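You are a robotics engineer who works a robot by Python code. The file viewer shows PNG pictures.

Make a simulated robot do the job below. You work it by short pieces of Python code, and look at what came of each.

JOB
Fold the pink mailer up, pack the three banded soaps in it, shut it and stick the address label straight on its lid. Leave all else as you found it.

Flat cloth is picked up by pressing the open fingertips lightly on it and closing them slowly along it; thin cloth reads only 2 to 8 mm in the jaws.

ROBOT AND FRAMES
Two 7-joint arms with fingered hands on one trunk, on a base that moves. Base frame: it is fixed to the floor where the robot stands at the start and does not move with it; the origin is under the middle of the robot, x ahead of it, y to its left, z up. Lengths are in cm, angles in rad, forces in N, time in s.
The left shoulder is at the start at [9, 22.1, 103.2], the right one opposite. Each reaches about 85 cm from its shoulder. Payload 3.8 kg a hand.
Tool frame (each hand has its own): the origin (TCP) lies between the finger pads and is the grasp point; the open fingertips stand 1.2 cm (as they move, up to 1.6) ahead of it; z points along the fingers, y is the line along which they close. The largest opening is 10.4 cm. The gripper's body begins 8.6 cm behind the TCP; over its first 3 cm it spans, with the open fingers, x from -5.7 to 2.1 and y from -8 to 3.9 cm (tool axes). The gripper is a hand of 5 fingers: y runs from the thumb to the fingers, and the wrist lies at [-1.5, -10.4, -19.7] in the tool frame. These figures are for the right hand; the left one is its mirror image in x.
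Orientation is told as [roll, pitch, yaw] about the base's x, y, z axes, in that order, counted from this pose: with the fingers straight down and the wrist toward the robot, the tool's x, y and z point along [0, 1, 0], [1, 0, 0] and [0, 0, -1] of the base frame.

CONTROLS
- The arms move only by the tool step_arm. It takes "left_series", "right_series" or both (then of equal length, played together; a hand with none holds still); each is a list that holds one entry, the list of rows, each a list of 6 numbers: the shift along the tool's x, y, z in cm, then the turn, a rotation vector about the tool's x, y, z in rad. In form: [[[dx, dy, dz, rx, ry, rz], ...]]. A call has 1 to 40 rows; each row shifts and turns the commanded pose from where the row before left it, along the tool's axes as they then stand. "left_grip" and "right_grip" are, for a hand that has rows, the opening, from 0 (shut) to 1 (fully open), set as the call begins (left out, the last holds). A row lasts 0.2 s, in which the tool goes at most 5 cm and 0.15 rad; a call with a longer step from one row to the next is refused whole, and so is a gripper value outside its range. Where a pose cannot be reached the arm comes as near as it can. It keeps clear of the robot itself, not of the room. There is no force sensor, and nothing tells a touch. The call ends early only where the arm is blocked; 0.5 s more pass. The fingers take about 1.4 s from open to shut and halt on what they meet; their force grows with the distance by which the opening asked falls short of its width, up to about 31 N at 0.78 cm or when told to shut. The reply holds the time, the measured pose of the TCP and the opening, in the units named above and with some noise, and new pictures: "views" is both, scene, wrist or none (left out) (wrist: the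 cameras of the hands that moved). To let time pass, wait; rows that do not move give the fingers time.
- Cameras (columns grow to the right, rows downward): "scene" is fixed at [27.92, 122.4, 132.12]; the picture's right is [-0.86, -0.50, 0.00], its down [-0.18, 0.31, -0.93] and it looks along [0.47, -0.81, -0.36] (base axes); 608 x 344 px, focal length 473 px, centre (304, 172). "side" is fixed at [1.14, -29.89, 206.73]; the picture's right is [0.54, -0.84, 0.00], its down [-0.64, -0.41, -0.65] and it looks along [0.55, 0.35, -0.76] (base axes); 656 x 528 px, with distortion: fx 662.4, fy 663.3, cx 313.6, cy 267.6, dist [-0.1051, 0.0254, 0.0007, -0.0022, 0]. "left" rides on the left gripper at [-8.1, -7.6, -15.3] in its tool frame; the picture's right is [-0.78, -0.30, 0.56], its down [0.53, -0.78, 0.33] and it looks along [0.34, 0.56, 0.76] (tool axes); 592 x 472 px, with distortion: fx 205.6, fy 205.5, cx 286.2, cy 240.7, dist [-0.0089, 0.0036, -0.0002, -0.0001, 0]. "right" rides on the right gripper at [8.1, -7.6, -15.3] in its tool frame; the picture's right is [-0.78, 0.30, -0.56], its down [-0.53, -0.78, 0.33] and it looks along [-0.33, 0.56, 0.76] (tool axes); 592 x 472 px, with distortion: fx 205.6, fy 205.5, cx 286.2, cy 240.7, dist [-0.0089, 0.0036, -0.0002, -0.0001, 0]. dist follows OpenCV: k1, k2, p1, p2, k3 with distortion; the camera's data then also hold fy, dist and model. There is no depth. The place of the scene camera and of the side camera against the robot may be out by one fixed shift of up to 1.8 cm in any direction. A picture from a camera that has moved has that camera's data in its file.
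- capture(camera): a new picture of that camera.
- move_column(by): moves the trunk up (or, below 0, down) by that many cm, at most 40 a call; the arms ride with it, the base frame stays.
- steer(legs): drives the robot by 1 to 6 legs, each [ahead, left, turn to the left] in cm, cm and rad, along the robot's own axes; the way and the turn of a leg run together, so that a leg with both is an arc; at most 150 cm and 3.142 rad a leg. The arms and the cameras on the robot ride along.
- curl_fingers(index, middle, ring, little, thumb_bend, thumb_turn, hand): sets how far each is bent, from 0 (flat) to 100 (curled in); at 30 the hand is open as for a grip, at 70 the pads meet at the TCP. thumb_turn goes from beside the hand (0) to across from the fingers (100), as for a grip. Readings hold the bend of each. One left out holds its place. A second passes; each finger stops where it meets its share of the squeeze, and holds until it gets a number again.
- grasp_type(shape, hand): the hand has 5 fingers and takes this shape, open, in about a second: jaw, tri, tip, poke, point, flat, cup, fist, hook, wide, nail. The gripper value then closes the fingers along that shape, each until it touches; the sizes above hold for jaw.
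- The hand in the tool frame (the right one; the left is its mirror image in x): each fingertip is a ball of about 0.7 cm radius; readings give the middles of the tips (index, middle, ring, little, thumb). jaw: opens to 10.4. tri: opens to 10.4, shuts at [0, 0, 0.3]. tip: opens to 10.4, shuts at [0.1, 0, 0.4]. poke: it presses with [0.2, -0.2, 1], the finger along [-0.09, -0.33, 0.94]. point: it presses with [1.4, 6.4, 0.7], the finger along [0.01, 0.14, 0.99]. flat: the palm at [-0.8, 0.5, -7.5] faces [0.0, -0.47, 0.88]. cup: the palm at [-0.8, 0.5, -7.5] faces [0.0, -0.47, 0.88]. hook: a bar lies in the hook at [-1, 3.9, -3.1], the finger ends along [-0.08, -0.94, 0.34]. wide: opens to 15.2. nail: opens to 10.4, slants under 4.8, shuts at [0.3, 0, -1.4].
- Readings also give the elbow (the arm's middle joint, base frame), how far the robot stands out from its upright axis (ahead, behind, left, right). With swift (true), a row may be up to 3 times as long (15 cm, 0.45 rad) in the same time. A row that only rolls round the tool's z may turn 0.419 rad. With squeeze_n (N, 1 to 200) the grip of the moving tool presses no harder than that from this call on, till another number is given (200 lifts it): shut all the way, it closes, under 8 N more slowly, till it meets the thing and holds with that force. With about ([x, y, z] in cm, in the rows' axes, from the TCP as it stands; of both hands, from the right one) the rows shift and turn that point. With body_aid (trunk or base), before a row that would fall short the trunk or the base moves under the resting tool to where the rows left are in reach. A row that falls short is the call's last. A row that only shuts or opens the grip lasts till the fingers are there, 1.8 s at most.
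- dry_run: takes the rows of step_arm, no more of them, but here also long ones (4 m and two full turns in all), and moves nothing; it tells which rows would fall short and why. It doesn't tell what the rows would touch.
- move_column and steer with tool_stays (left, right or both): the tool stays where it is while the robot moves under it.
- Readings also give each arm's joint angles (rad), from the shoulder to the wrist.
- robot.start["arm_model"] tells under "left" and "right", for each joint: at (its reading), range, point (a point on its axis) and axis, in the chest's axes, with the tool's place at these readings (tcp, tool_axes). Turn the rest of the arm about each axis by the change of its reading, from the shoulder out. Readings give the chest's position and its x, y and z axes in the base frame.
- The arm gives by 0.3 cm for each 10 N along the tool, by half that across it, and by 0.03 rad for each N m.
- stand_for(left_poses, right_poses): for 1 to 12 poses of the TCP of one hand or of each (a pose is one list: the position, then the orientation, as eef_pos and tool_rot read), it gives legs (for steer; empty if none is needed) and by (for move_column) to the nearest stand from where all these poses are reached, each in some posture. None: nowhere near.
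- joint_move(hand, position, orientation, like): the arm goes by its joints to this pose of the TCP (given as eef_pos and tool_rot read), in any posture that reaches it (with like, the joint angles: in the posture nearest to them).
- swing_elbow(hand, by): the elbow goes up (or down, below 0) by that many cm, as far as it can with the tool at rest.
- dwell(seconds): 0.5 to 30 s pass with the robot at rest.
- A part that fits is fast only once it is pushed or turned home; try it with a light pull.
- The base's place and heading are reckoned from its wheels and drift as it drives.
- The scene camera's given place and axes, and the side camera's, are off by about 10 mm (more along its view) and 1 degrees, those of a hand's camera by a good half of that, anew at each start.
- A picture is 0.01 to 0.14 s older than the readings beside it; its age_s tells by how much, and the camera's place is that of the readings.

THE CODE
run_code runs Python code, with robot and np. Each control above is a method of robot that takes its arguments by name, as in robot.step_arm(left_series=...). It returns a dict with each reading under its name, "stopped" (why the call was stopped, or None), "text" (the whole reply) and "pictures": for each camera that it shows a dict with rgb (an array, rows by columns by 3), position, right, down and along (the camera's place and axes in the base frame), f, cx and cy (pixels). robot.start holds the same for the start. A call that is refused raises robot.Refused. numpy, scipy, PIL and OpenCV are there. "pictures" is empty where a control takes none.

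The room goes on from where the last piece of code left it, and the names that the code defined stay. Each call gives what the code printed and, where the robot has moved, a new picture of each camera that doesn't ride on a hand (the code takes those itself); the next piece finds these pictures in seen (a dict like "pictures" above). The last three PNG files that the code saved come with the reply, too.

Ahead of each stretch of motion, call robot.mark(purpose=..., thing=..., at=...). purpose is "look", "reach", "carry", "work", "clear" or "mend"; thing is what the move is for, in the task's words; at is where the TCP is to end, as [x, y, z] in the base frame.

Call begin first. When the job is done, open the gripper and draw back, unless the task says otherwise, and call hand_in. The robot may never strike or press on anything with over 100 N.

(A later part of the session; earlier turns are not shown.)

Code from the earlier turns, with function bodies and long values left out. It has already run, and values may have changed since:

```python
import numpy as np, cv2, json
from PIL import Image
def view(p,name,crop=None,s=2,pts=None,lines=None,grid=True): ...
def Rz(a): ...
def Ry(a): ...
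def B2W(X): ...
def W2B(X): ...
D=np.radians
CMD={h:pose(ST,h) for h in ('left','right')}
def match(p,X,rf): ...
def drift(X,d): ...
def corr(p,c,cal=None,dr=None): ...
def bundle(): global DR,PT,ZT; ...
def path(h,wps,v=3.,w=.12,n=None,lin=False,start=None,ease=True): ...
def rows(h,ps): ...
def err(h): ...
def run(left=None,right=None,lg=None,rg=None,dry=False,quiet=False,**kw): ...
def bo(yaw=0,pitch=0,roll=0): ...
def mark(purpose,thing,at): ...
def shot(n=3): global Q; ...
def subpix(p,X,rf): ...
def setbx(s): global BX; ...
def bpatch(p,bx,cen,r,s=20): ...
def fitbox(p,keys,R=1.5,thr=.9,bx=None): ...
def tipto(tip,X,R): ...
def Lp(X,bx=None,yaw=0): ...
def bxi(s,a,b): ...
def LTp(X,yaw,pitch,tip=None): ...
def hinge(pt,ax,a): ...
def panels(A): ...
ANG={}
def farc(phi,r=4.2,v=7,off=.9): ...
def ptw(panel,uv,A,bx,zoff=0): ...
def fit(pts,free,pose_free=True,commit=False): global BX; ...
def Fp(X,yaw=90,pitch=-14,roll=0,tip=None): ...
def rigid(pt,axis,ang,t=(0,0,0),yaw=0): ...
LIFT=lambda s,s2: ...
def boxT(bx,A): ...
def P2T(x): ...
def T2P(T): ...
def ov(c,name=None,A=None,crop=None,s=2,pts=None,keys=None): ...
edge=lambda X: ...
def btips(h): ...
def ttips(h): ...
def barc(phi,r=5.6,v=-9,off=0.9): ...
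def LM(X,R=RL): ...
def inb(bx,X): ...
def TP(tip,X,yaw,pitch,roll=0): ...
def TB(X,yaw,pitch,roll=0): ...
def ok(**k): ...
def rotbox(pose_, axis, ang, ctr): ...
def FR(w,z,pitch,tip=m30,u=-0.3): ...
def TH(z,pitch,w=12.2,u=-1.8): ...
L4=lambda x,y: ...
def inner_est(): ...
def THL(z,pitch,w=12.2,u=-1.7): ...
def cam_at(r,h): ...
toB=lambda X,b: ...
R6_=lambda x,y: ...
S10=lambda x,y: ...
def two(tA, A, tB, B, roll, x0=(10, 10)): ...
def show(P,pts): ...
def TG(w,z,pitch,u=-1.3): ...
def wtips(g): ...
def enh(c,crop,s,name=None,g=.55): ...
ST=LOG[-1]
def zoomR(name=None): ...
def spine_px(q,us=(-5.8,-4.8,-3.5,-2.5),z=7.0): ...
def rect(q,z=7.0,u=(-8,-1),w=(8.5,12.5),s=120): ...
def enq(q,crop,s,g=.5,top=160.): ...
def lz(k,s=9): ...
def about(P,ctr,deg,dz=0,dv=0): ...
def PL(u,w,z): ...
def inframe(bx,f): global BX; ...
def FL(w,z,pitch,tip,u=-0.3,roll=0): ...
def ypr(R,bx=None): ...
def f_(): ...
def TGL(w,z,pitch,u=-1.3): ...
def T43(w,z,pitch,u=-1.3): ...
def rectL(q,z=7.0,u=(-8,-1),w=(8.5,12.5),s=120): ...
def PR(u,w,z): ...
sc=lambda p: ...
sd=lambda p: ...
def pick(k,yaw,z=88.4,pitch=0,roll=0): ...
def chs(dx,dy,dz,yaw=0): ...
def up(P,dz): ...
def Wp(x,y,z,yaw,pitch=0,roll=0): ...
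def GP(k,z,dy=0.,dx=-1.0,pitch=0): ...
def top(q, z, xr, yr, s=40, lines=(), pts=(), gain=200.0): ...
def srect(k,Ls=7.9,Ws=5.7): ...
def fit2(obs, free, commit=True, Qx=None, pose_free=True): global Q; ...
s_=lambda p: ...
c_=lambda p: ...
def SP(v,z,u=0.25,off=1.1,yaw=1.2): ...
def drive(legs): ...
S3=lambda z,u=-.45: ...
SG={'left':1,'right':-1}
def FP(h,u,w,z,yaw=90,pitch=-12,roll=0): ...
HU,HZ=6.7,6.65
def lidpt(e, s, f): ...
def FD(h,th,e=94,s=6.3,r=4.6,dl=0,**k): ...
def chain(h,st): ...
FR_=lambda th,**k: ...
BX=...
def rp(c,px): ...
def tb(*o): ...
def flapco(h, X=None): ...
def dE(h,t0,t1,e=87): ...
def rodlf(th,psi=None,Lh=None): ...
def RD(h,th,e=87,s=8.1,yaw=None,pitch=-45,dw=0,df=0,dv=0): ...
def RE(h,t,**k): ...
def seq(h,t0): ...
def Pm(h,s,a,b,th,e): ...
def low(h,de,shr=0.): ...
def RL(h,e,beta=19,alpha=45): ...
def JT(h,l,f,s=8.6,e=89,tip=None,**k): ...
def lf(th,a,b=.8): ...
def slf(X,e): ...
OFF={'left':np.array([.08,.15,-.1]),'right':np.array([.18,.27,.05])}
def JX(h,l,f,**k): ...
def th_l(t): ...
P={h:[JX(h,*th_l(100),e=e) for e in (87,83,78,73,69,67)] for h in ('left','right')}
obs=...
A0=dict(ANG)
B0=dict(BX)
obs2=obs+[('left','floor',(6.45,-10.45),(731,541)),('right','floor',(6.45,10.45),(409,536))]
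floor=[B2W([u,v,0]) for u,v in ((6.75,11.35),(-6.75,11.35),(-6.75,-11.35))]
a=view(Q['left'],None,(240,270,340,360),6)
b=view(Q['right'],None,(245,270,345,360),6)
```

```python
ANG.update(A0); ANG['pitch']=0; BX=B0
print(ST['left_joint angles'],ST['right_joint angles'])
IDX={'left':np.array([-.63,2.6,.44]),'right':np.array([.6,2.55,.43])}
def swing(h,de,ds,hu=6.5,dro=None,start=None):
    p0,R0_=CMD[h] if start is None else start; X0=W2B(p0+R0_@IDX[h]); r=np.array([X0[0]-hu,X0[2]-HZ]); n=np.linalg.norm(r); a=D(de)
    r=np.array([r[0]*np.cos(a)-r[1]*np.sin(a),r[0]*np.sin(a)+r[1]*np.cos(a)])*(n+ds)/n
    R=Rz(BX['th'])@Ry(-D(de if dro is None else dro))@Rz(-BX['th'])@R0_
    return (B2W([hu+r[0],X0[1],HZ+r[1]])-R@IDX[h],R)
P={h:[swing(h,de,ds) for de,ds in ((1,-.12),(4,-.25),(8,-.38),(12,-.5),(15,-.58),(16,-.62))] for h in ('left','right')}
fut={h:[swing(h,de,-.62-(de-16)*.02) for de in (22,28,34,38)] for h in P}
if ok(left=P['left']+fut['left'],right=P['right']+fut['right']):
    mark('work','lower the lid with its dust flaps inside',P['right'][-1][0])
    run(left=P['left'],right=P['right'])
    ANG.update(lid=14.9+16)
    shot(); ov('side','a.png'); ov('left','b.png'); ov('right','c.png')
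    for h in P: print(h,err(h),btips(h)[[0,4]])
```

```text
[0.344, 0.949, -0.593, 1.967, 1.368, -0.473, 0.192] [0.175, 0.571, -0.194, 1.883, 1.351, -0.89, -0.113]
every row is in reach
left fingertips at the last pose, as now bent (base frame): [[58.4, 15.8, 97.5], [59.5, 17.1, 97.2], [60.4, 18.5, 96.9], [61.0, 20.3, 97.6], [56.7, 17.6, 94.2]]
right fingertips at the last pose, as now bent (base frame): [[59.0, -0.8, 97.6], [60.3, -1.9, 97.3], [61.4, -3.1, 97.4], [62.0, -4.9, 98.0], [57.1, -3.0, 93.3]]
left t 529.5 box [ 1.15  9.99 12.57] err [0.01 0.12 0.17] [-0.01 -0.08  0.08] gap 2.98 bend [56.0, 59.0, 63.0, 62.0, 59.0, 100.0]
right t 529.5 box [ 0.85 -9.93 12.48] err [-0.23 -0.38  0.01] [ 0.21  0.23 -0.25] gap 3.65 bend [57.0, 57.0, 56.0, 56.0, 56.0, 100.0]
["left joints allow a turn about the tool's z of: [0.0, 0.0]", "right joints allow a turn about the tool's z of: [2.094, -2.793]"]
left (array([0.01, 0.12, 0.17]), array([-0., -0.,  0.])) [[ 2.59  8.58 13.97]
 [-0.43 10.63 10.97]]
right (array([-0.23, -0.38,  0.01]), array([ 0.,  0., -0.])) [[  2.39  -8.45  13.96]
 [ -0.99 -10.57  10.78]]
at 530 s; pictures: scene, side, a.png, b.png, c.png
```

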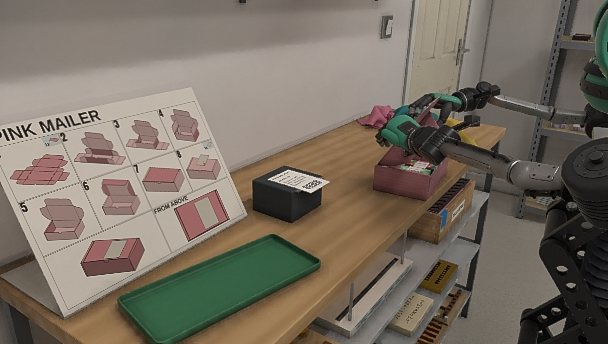

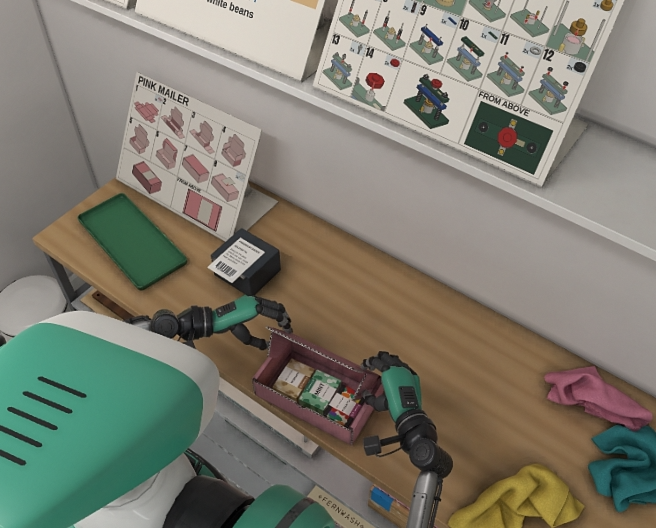

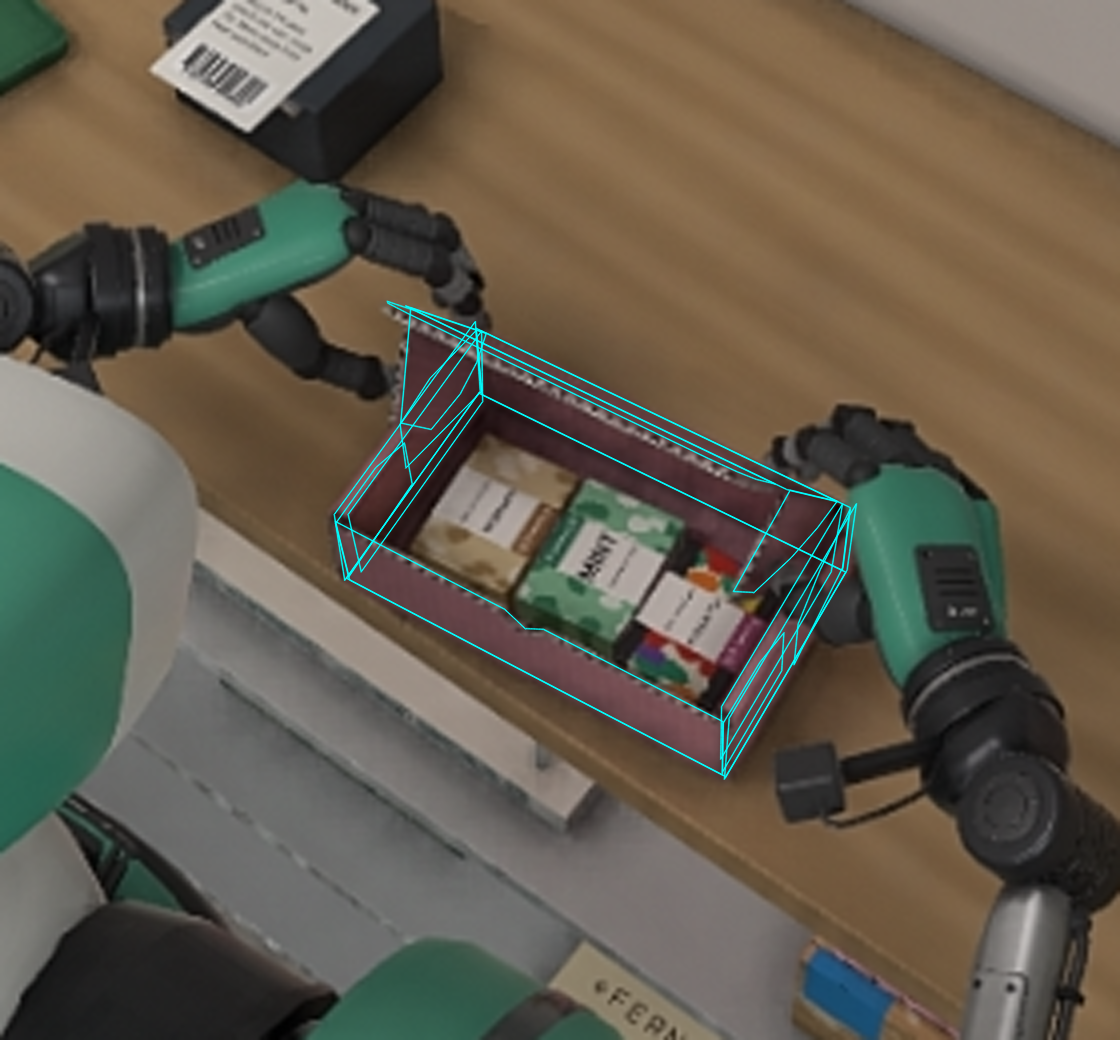

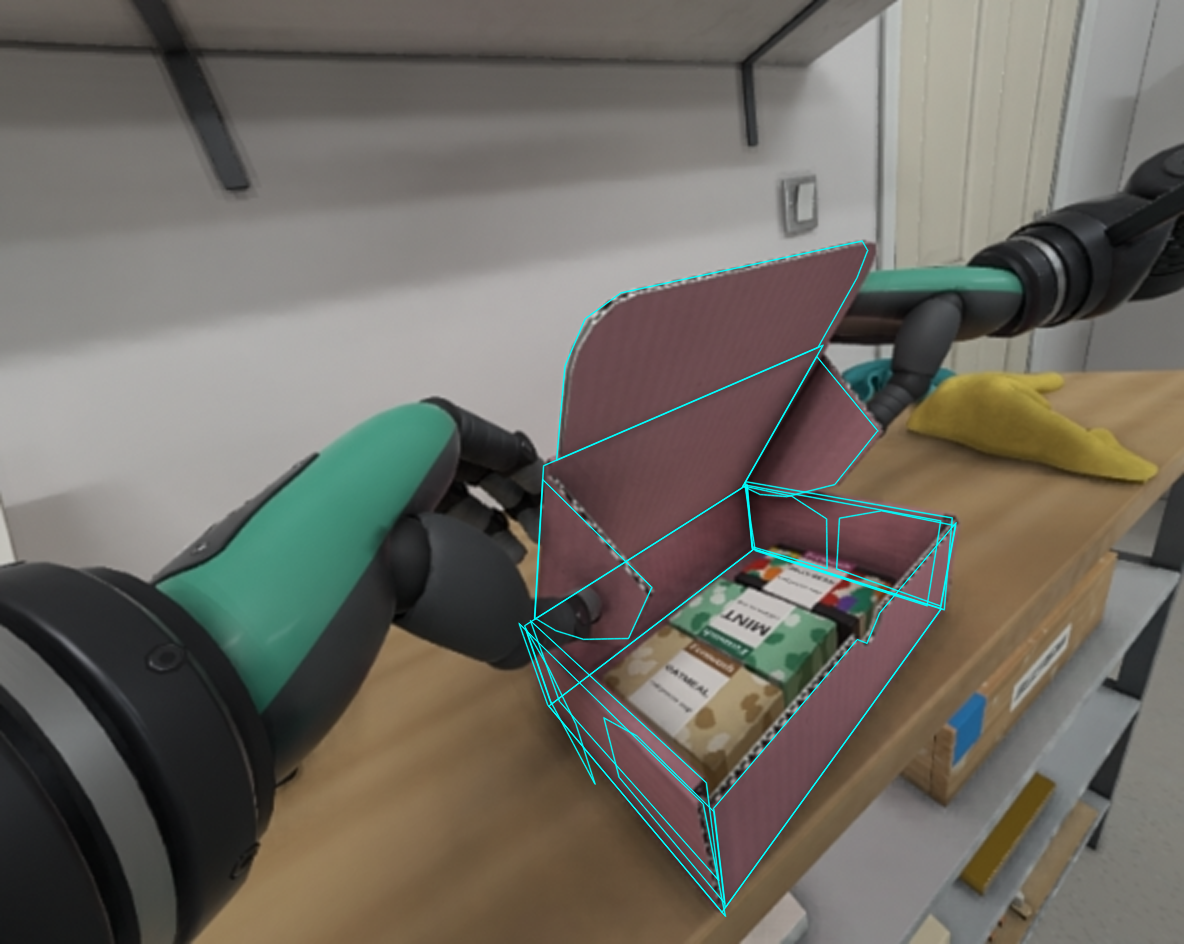

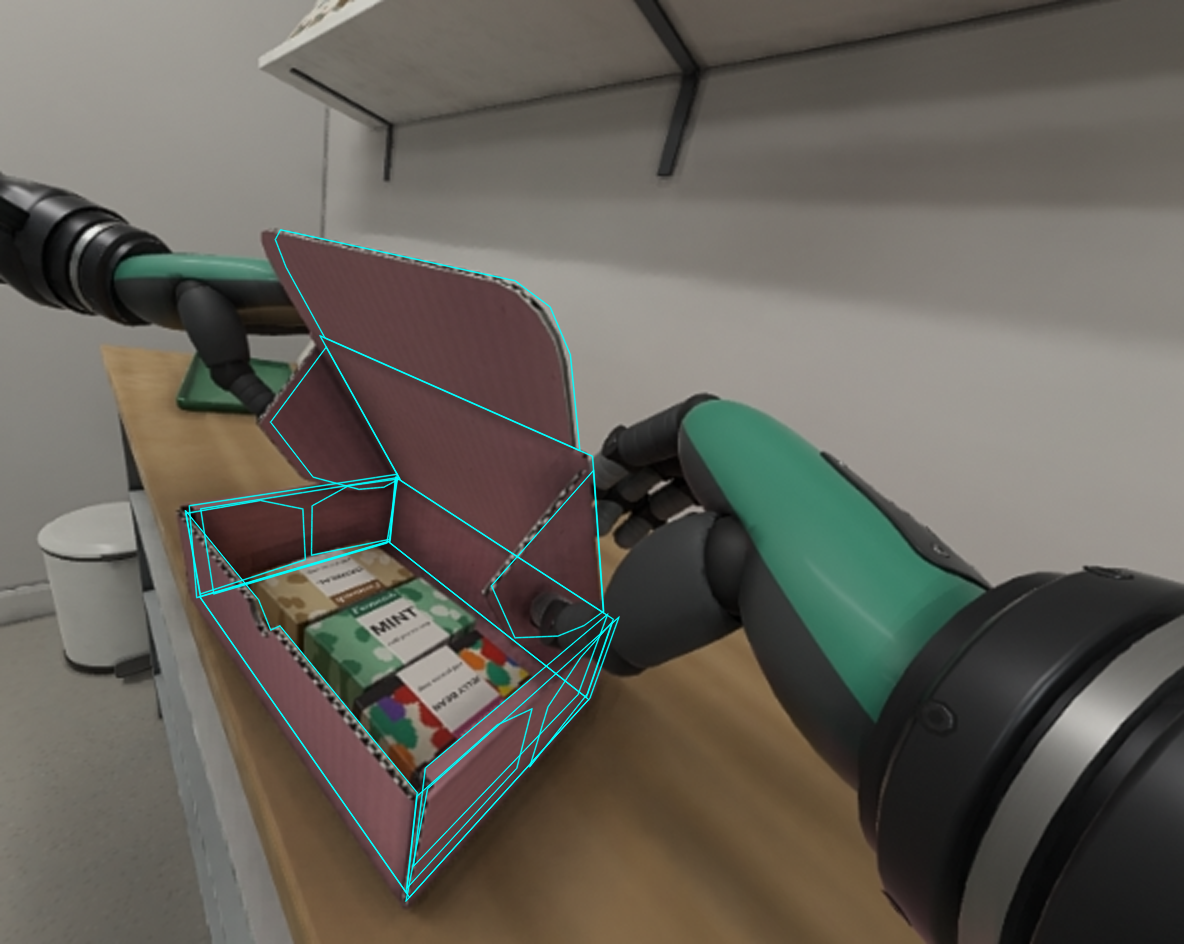

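```python
print(ST['time'],err('left'),err('right'))
P={h:[swing(h,de,ds) for de,ds in ((1.5,-.05),(5,-.1),(9,-.15),(13,-.18),(16,-.2),(17.5,-.22))] for h in ('left','right')}
for h in P:
    p,R=P[h][-1]; print(h,[W2B(p+R@np.array(t)) for t in ST[h+'_fingertips']])
if ok(left=P['left'],right=P['right']):
    mark('work','lower the lid with its dust flaps inside',P['right'][-1][0])
    run(left=P['left'],right=P['right'])
    ANG.update(lid=14.9+16+18.5)
    shot(); ov('side','a.png'); ov('left','b.png'); ov('right','c.png')
    for h in P: print(h,err(h),btips(h)[[0,4]])
```

```text
529.5 (array([0.01, 0.12, 0.17]), array([-0., -0.,  0.])) (array([-0.23, -0.38,  0.01]), array([ 0.,  0., -0.]))
left [array([ 0.76,  8.47, 12.13]), array([ 1.94,  9.66, 11.56]), array([ 2.74, 11.18, 11.1 ]), array([ 3.3 , 12.92, 11.75]), array([-1.22, 10.52,  8.36])]
right [array([ 0.76, -8.07, 12.29]), array([ 2.03, -9.21, 11.93]), array([  3.05, -10.46,  11.87]), array([  3.63, -12.22,  12.52]), array([ -1.48, -10.22,   8.25])]
every row is in reach
left fingertips at the last pose, as now bent (base frame): [[58.7, 15.8, 98.1], [59.7, 17.0, 97.6], [60.4, 18.6, 97.1], [61.0, 20.4, 97.8], [56.6, 17.8, 94.3]]
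right fingertips at the last pose, as now bent (base frame): [[59.3, -0.8, 98.2], [60.5, -1.9, 97.9], [61.6, -3.1, 97.8], [62.3, -4.9, 98.4], [57.1, -3.0, 94.1]]
left t 531.2 box [-0.36  9.85 10.44] err [-0.16 -0.03  0.08] [ 0.22  0.08 -0.09] gap 3.0 bend [56.0, 59.0, 63.0, 62.0, 58.0, 100.0]
right t 531.2 box [-0.49 -9.82 10.52] err [-0.23 -0.26  0.1 ] [ 0.14 -0.22  0.02] gap 3.62 bend [56.0, 57.0, 56.0, 56.0, 56.0, 100.0]
["left joints allow a turn about the tool's z of: [5.061, -1.222]", "right joints allow a turn about the tool's z of: [0.349, -2.793]"]
left (array([-0.16, -0.03,  0.08]), array([ 0.,  0., -0.])) [[ 0.6   8.43 12.2 ]
 [-1.38 10.5   8.44]]
right (array([-0.23, -0.26,  0.1 ]), array([ 0., -0.,  0.])) [[  0.51  -8.33  12.39]
 [ -1.72 -10.47   8.34]]
at 531 s; pictures: scene, side, a.png, b.png, c.png
```

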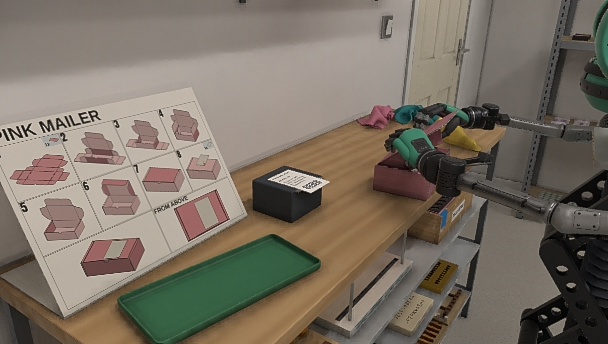

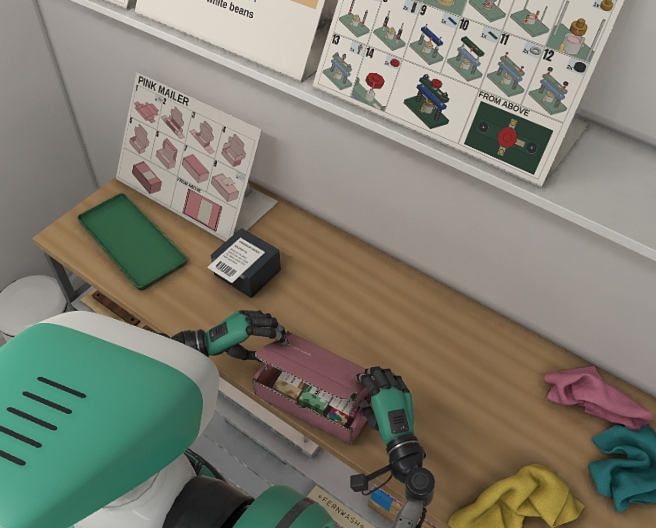

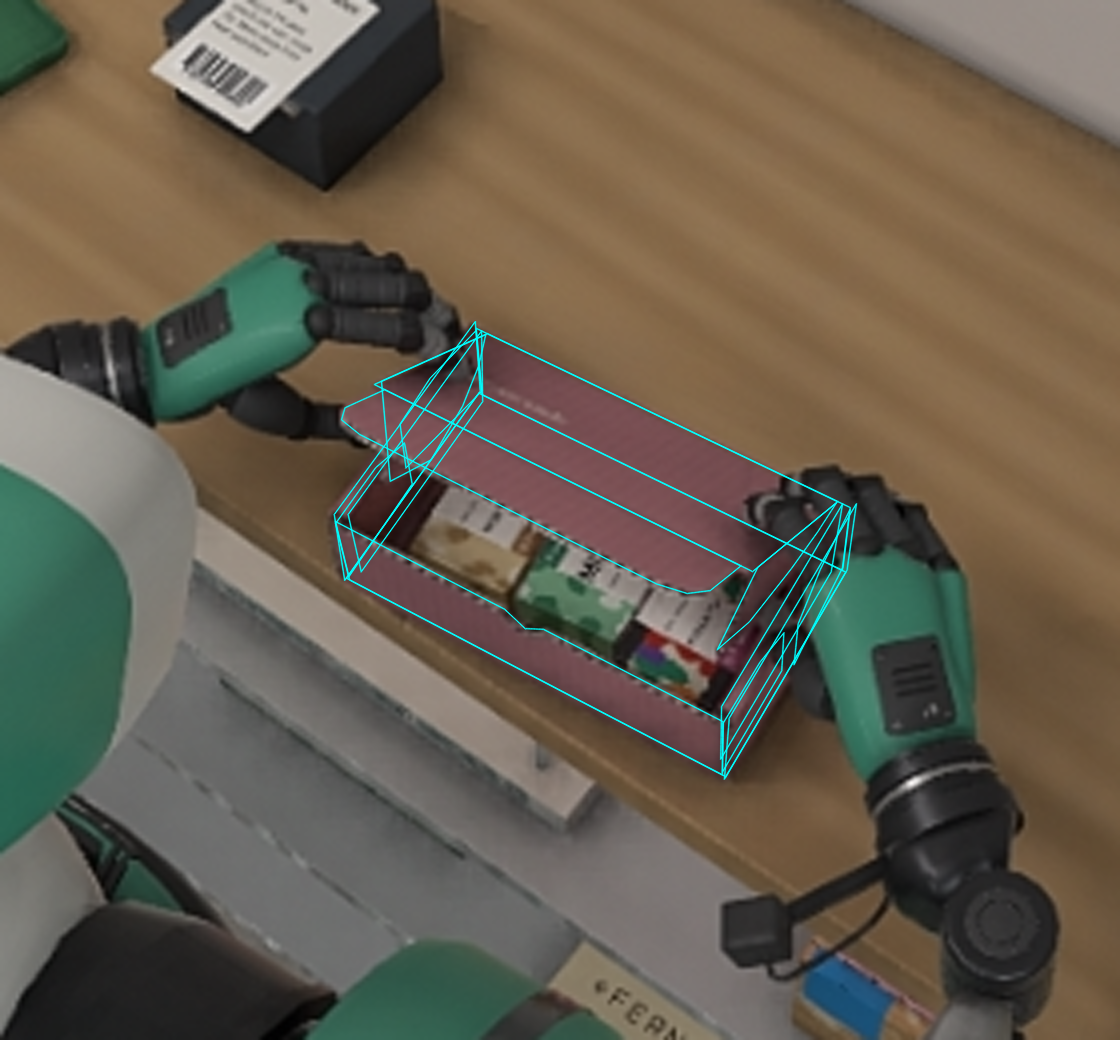

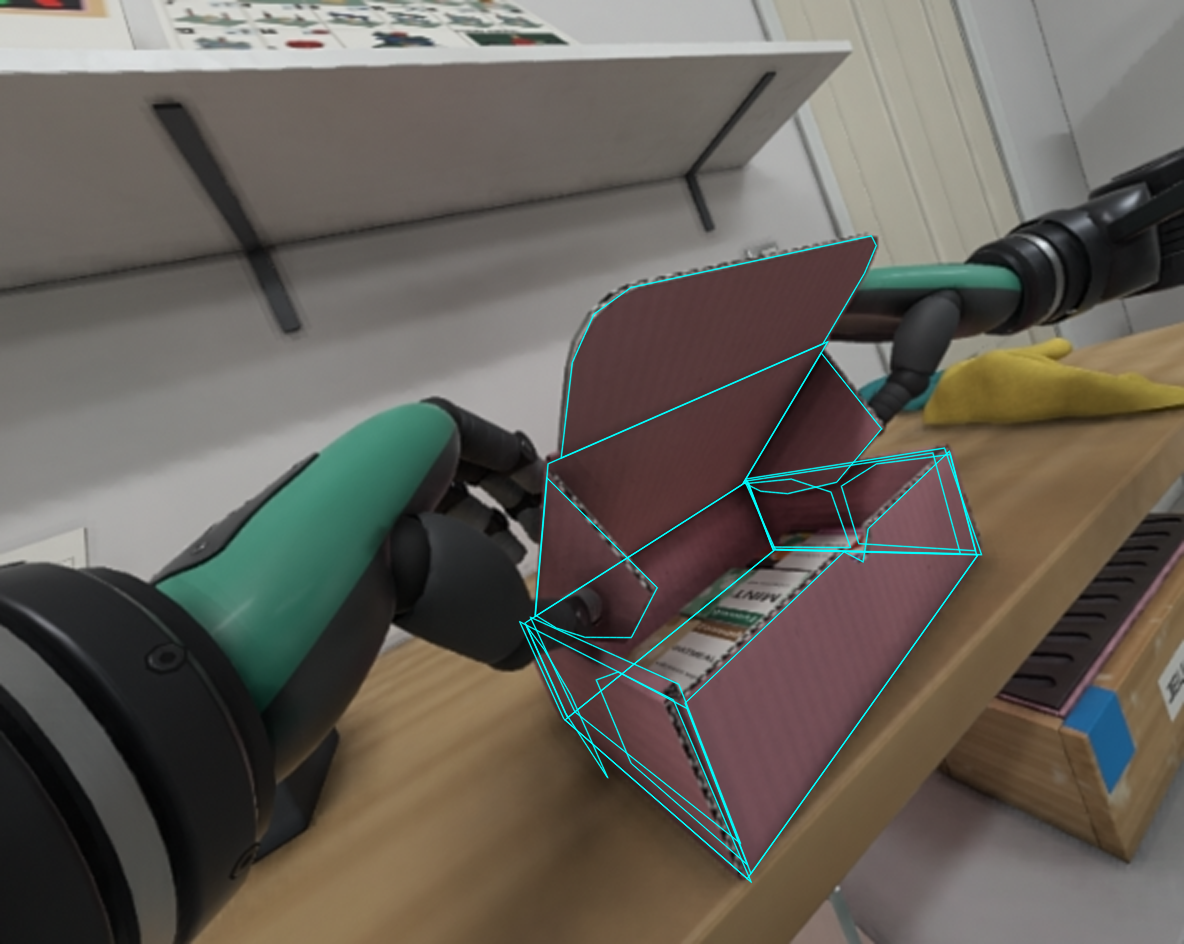

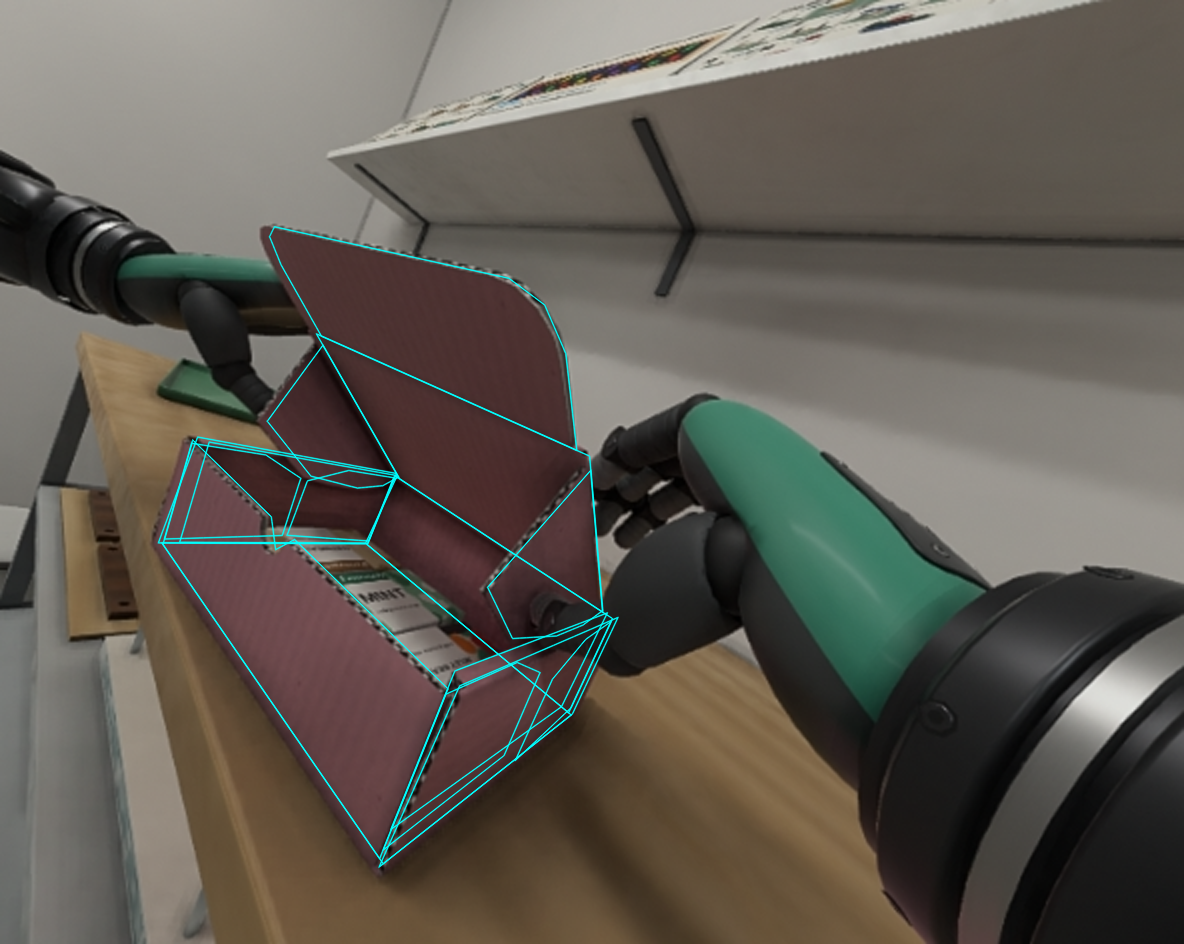

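```python
def sh(h,du,dw,dz,start=None):
    p,R=CMD[h] if start is None else start; return (p+Rz(BX['th'])@np.array([du,SG[h]*dw,dz]),R)
P={h:[sh(h,0,.35,0),sh(h,0,.8,.05),sh(h,.3,1.6,.5),sh(h,.7,2.8,1.2),sh(h,.9,3.6,1.6)] for h in ('left','right')}
if ok(left=P['left'],right=P['right']):
    mark('clear','let go of the dust flaps and lid',P['right'][-1][0])
    run(left=P['left'],right=P['right'])
    ANG.update(dL=90,dR=90)
    shot(); ov('side','a.png'); ov('left','b.png'); ov('right','c.png')
```

```text
every row is in reach
left fingertips at the last pose, as now bent (base frame): [[59.4, 19.4, 99.7], [60.5, 20.6, 99.2], [61.2, 22.2, 98.7], [61.8, 24.0, 99.4], [57.3, 21.4, 95.9]]
right fingertips at the last pose, as now bent (base frame): [[60.3, -4.4, 99.8], [61.6, -5.5, 99.5], [62.7, -6.7, 99.4], [63.3, -8.5, 100.0], [58.1, -6.6, 95.7]]
left t 532.6 box [ 0.6  13.5  11.93] err [-0.1   0.03 -0.03] [0.3  0.29 0.04] gap 3.65 bend [57.0, 56.0, 57.0, 56.0, 56.0, 100.0]
right t 532.6 box [  0.49 -13.24  11.96] err [-0.15 -0.08 -0.06] [ 0.2  -0.18  0.11] gap 3.57 bend [56.0, 57.0, 56.0, 56.0, 56.0, 100.0]
["left joints allow a turn about the tool's z of: [2.967, -1.047]", "right joints allow a turn about the tool's z of: [0.349, -2.618]"]
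at 533 s; pictures: scene, side, a.png, b.png, c.png
```

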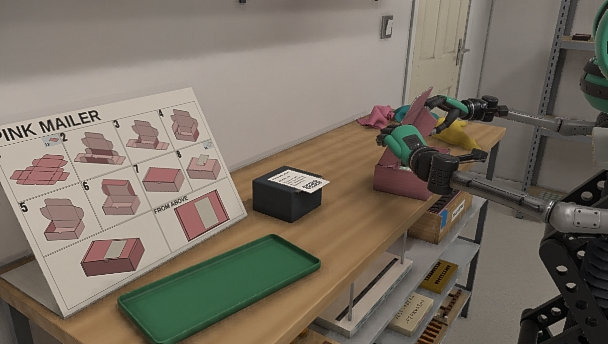

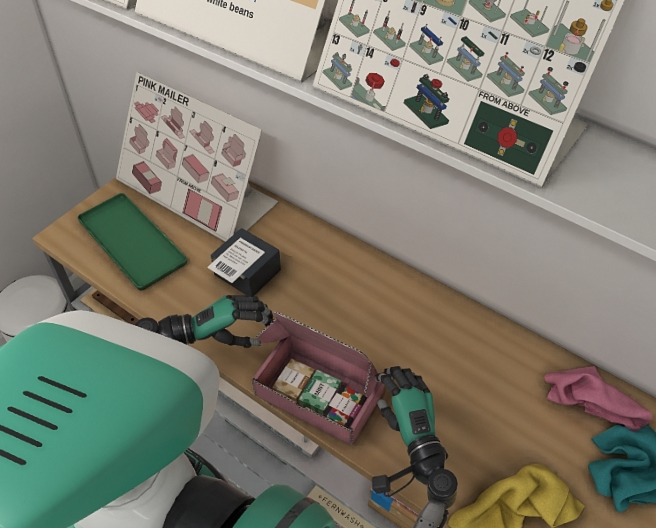

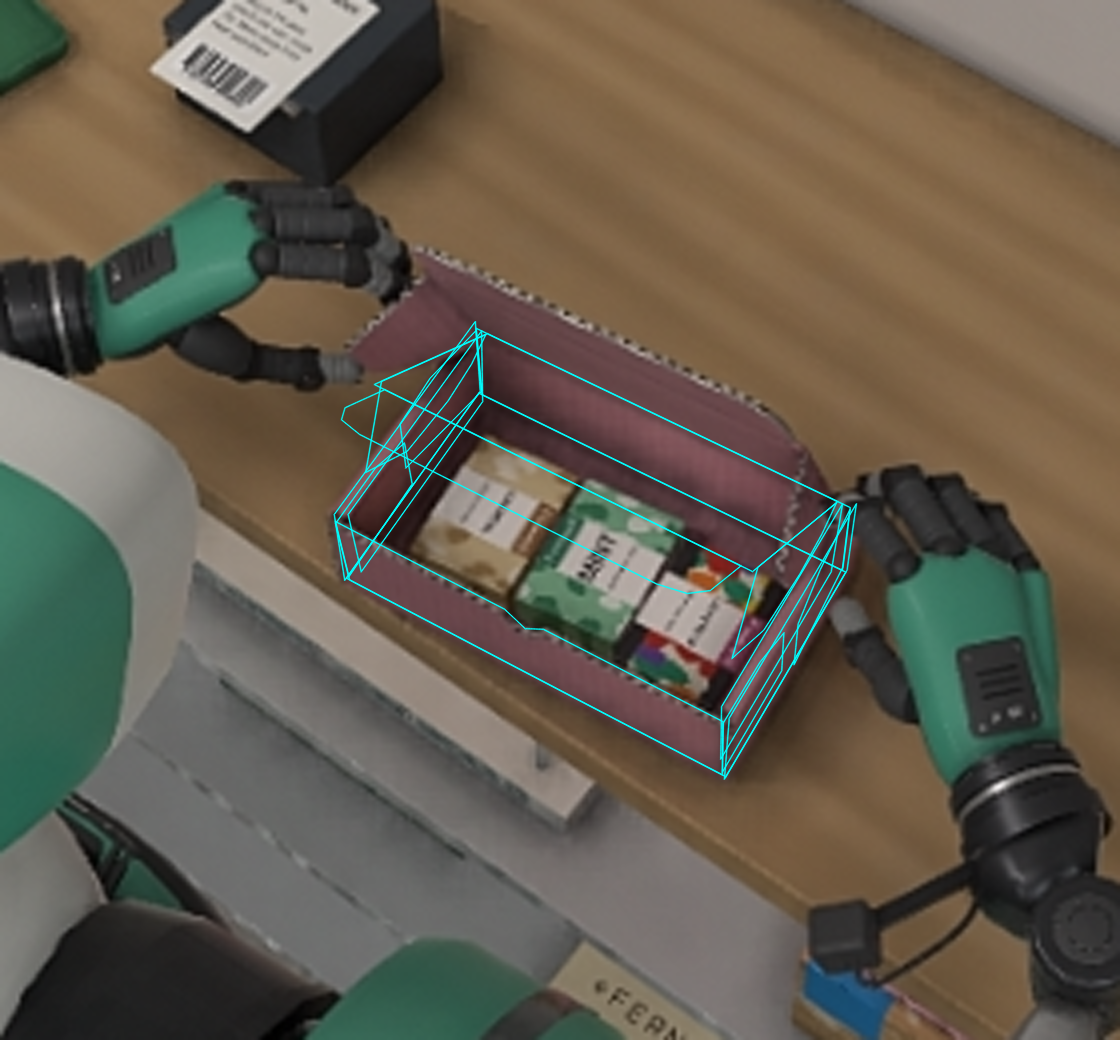

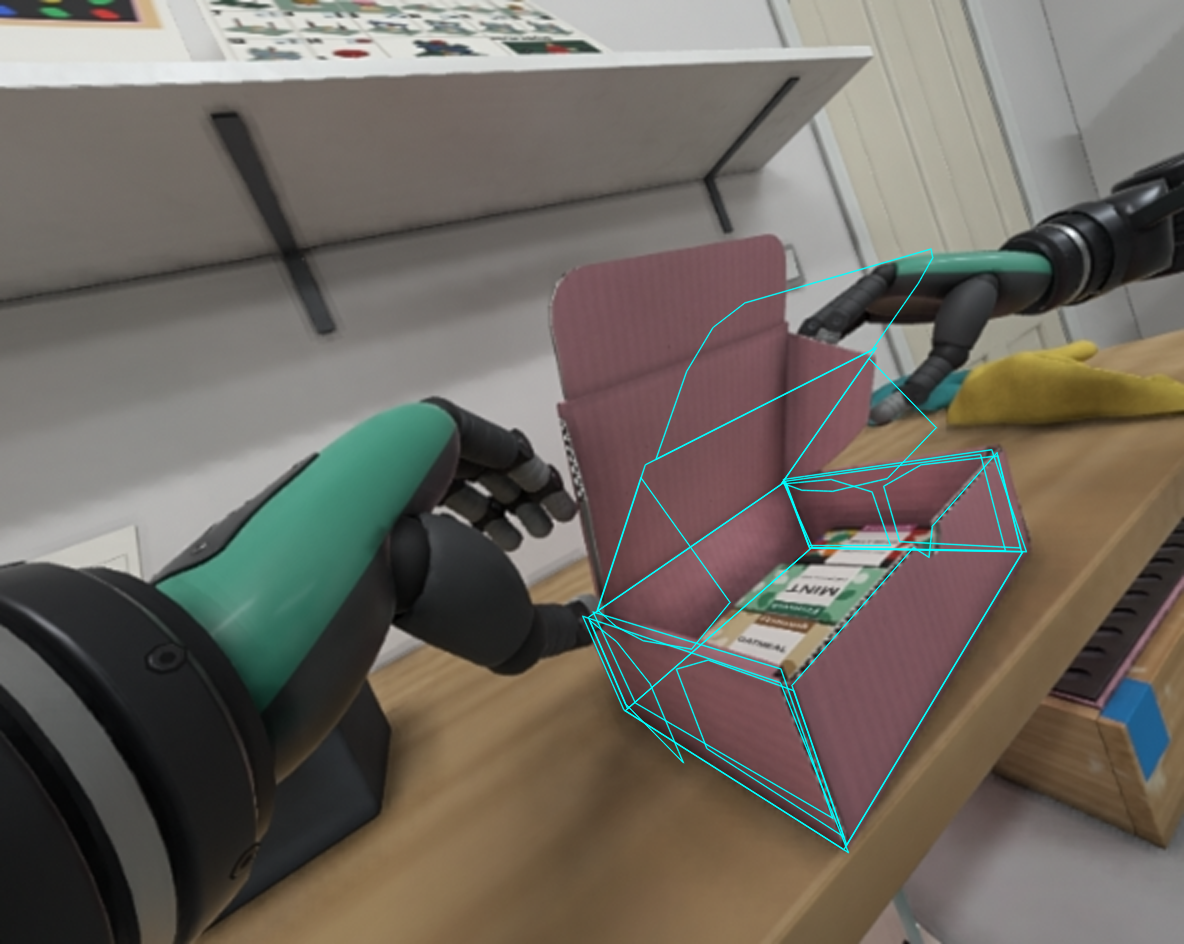

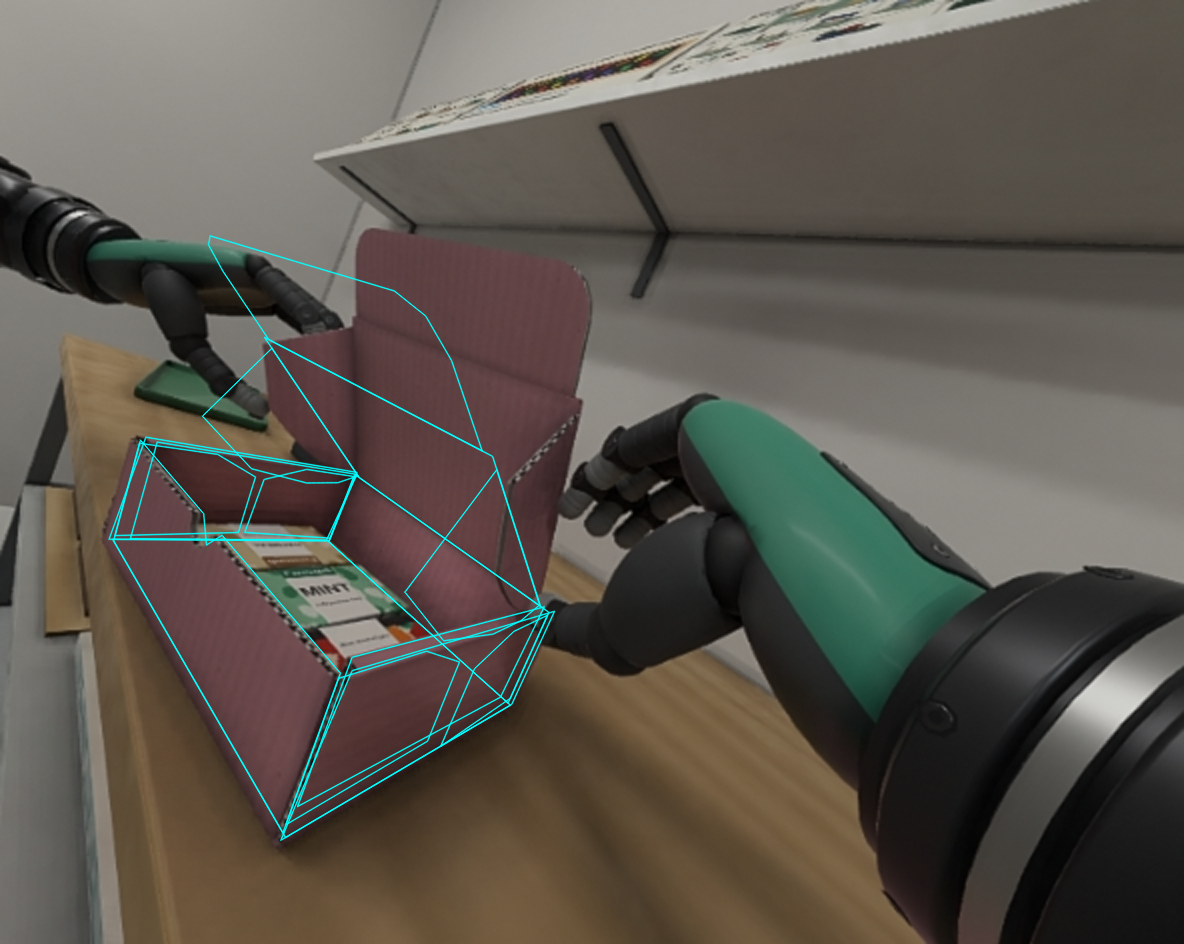

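```python
obs=[('side','f',(-13.1,11),(333,521)),('side','f',(-13.1,-11),(722,720)),('side','floor',(-6.75,-11.3),(722,778)),('side','dL',(23.4,15.8),(347,352)),('side','dR',(23.4,-15.8),(781,568)),
('left','lid',(25.95,10.3),(558,404)),('left','lid',(25.95,-10.3),(789,322)),('left','dR',(23.4,-15.8),(872,356)),('left','floor',(-6.75,11.1),(846,849)),('left','f',(-13.1,-11),(997,451)),('left','f',(-13.1,11),(793,684)),('left','b',(13.1,-10.3),(783,482)),('left','floor',(-6.75,-11.1),(1027,551)),
('right','dL',(23.4,15.8),(263,343)),('right','dR',(23.4,-15.8),(511,482)),('right','lid',(25.95,10.3),(351,317)),('right','lid',(25.95,-10.3),(582,402)),('right','floor',(-6.75,-11.1),(281,845)),('right','f',(-13.1,11),(136,442)),('right','f',(-13.1,-11),(337,675)),('right','b',(13.1,10.3),(356,475))]
ANG.update(lid=21,dL=70,dR=75)
fit(obs,['f','b','lid','dL','dR'],commit=True)
ov('side','a.png'); ov('right','c.png')
a=view(Q['left'],None,(370,150,470,270),5); b=view(Q['right'],None,(110,150,210,270),5)
Image.fromarray((np.clip(np.hstack([a,b])/170.,0,1)**.7*255).astype(np.uint8)).save('b.png')
for h in P: print(h,btips(h),flapco(h),flapco(h,btips(h)[4]))
```

```text
[58.23  7.42 85.96] 2.29 {'f': np.float64(86.2), 'b': np.float64(94.0), 'lid': np.float64(17.9), 'dL': np.float64(64.2), 'dR': np.float64(80.0)} res mm [0.7 1.2 2.  0.7 4.  3.  3.4 2.2 2.4 0.9 0.6 1.7 1.1 0.6 0.7 3.  1.4 3.5 2.2 0.6 1.5]
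left [[ 1.74 12.17 13.88]
 [ 2.9  13.17 13.44]
 [ 3.98 14.6  13.28]
 [ 4.61 16.22 13.97]
 [-0.58 14.21  9.71]] [8.35 2.06 1.08] [5.36 6.29 1.3 ]
right [[  1.51 -11.74  13.83]
 [  2.78 -12.87  13.48]
 [  3.8  -14.12  13.42]
 [  4.38 -15.88  14.07]
 [ -0.73 -13.88   9.78]] [8.4  1.84 1.14] [5.47 5.74 2.63]
at 533 s; pictures: a.png, c.png, b.png
```

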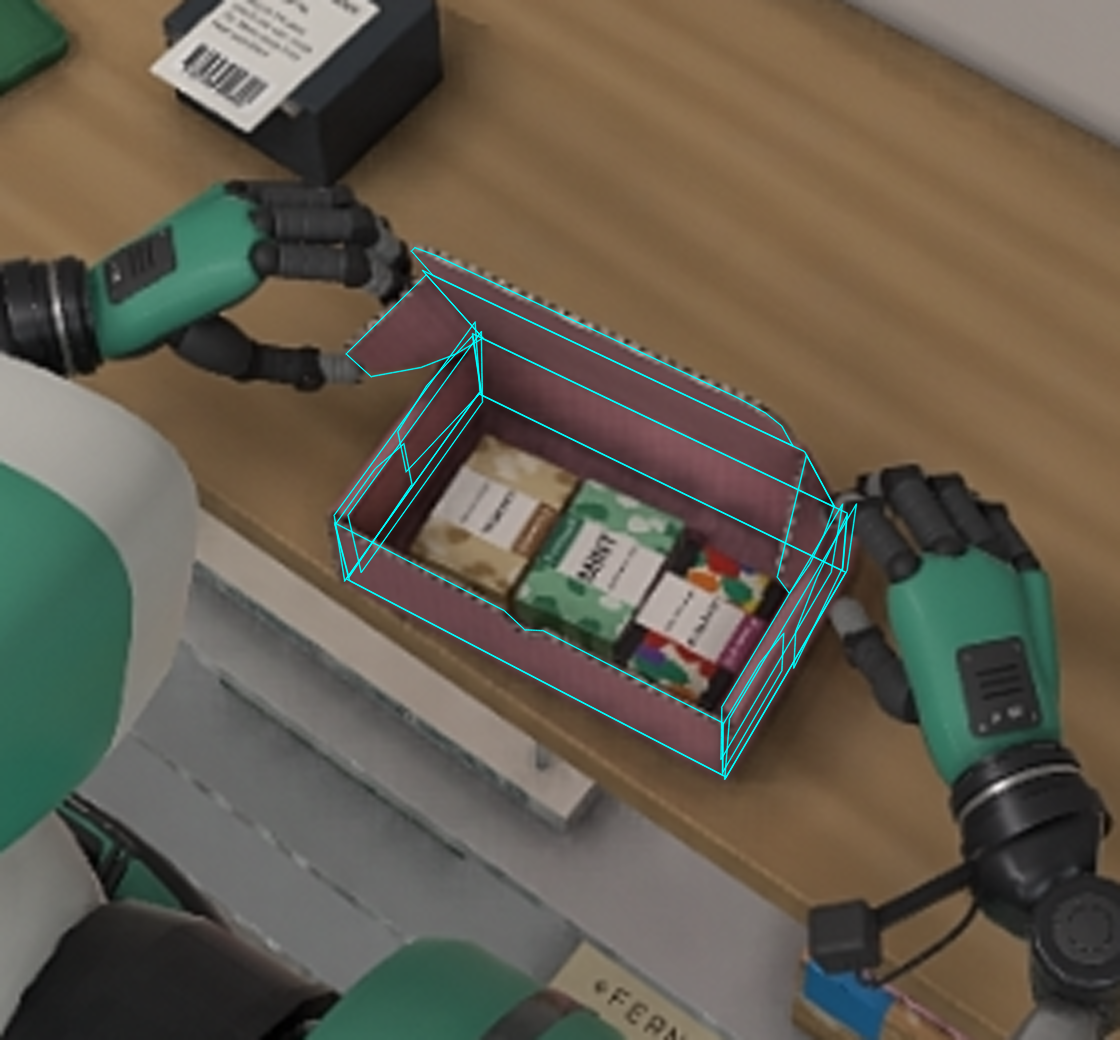

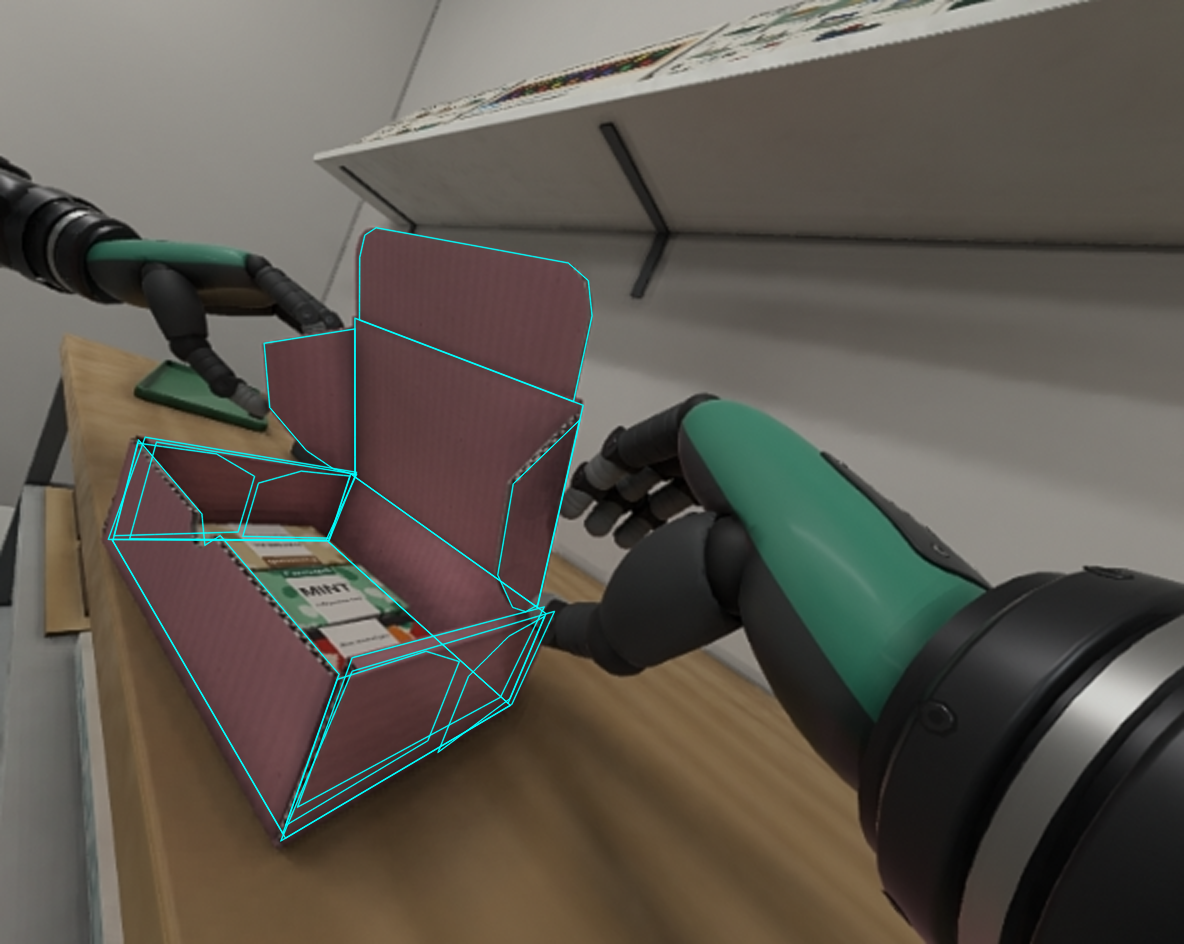

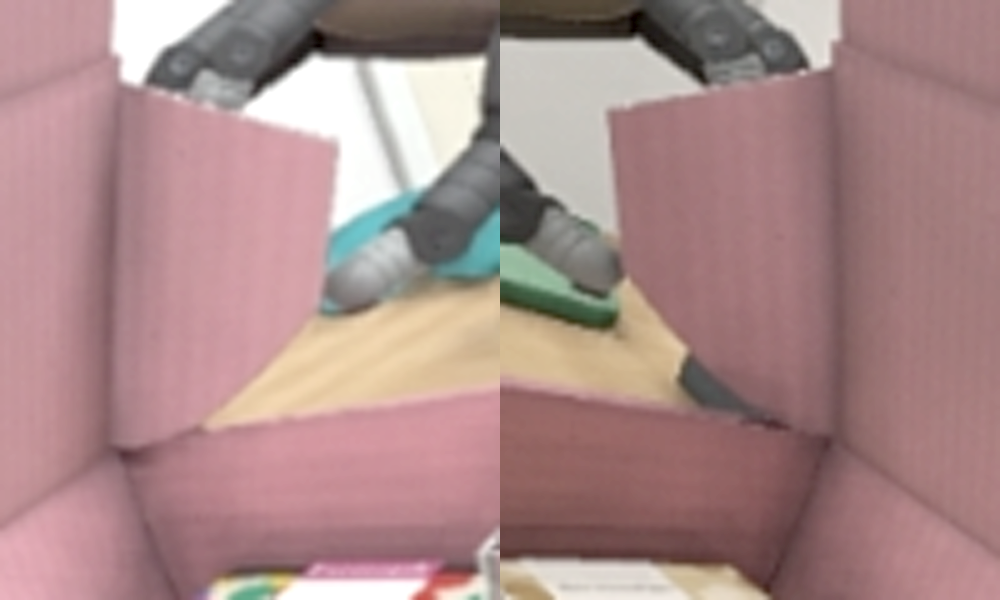

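```python
def crease(): return W2B(ptw('lid',(25.95,0),ANG,BX))
C0=crease(); E0=180-ANG['b']-ANG['lid']; print(C0,E0)
FT=np.array([-.25,5.9,.35])
def TK(th,r,b=.85,v=-2.,yaw=8,pitch=-10,C=None,e=None,tip=FT):
    C=C0 if C is None else C; a=D((E0 if e is None else e)-th)
    X=np.array([C[0]-r*np.cos(a)+b*np.sin(a),v,C[2]+r*np.sin(a)+b*np.cos(a)])
    p,R=TP(tip,X,yaw,pitch); return (p+OFF['right'],R)
p0,R0c=CMD['right']
w0=sh('right',.2,2.0,.8)
w1=(B2W([3,-14.5,20.5])-RL('right',55,beta=14,alpha=28)@FT,RL('right',55,beta=14,alpha=28))
w2=TP(FT,[2.2,-9,24.4],10,-15,10)
pr=path('right',[w0,w1,w2,TK(0,5.3,b=1.5)],v=3,w=.13)
print(len(pr)); print([W2B(p+R@FT) for p,R in pr])
SP=[(0,5.3,-10),(10,5.15,-12),(22,5.0,-16),(34,4.85,-20),(46,4.7,-24),(58,4.55,-28),(68,4.45,-32),(80,4.4,-36),(92,4.35,-41),(104,4.3,-45)]
fut=[TK(t,r,pitch=p) for t,r,p in SP]
print(ok(right=pr+fut))
```

```text
[ 1.34 -0.   18.55] 68.03902732311737
11
[array([  4.25, -12.74,  16.93]), array([  4.39, -13.58,  17.85]), array([  3.94, -14.02,  18.8 ]), array([  3.29, -14.34,  19.84]), array([  2.88, -14.38,  20.99]), array([  2.65, -13.02,  22.68]), array([  2.44, -10.83,  24.14]), array([ 2.12, -8.61, 24.39]), array([ 1.65, -6.12, 24.29]), array([ 1.18, -3.27, 24.16]), array([ 0.94, -1.74, 24.08])]
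right hand would fall short: row 16, 17 (row 16: joint 4 at its end (1 is at the shoulder); short by 1.3 cm and 0.07 rad; another posture of the arm reaches the last pose; with body_aid the robot looks for a place from which the rows are in reach)
right fingertips at the last pose, as now bent (base frame): [[53.3, 5.8, 100.3], [53.6, 4.1, 100.3], [53.7, 2.5, 100.6], [53.2, 0.9, 101.6], [49.8, 4.5, 96.8]]
right hand would fall short: row 16, 17 (row 16: joint 4 at its end (1 is at the shoulder); short by 1.3 cm and 0.07 rad; another posture of the arm reaches the last pose; with body_aid the robot looks for a place from which the rows are in reach)
right fingertips at the last pose, as now bent (base frame): [[53.3, 5.8, 100.3], [53.6, 4.1, 100.3], [53.7, 2.5, 100.6], [53.2, 0.9, 101.6], [49.8, 4.5, 96.8]]
False
at 533 s; pictures: scene, side
```

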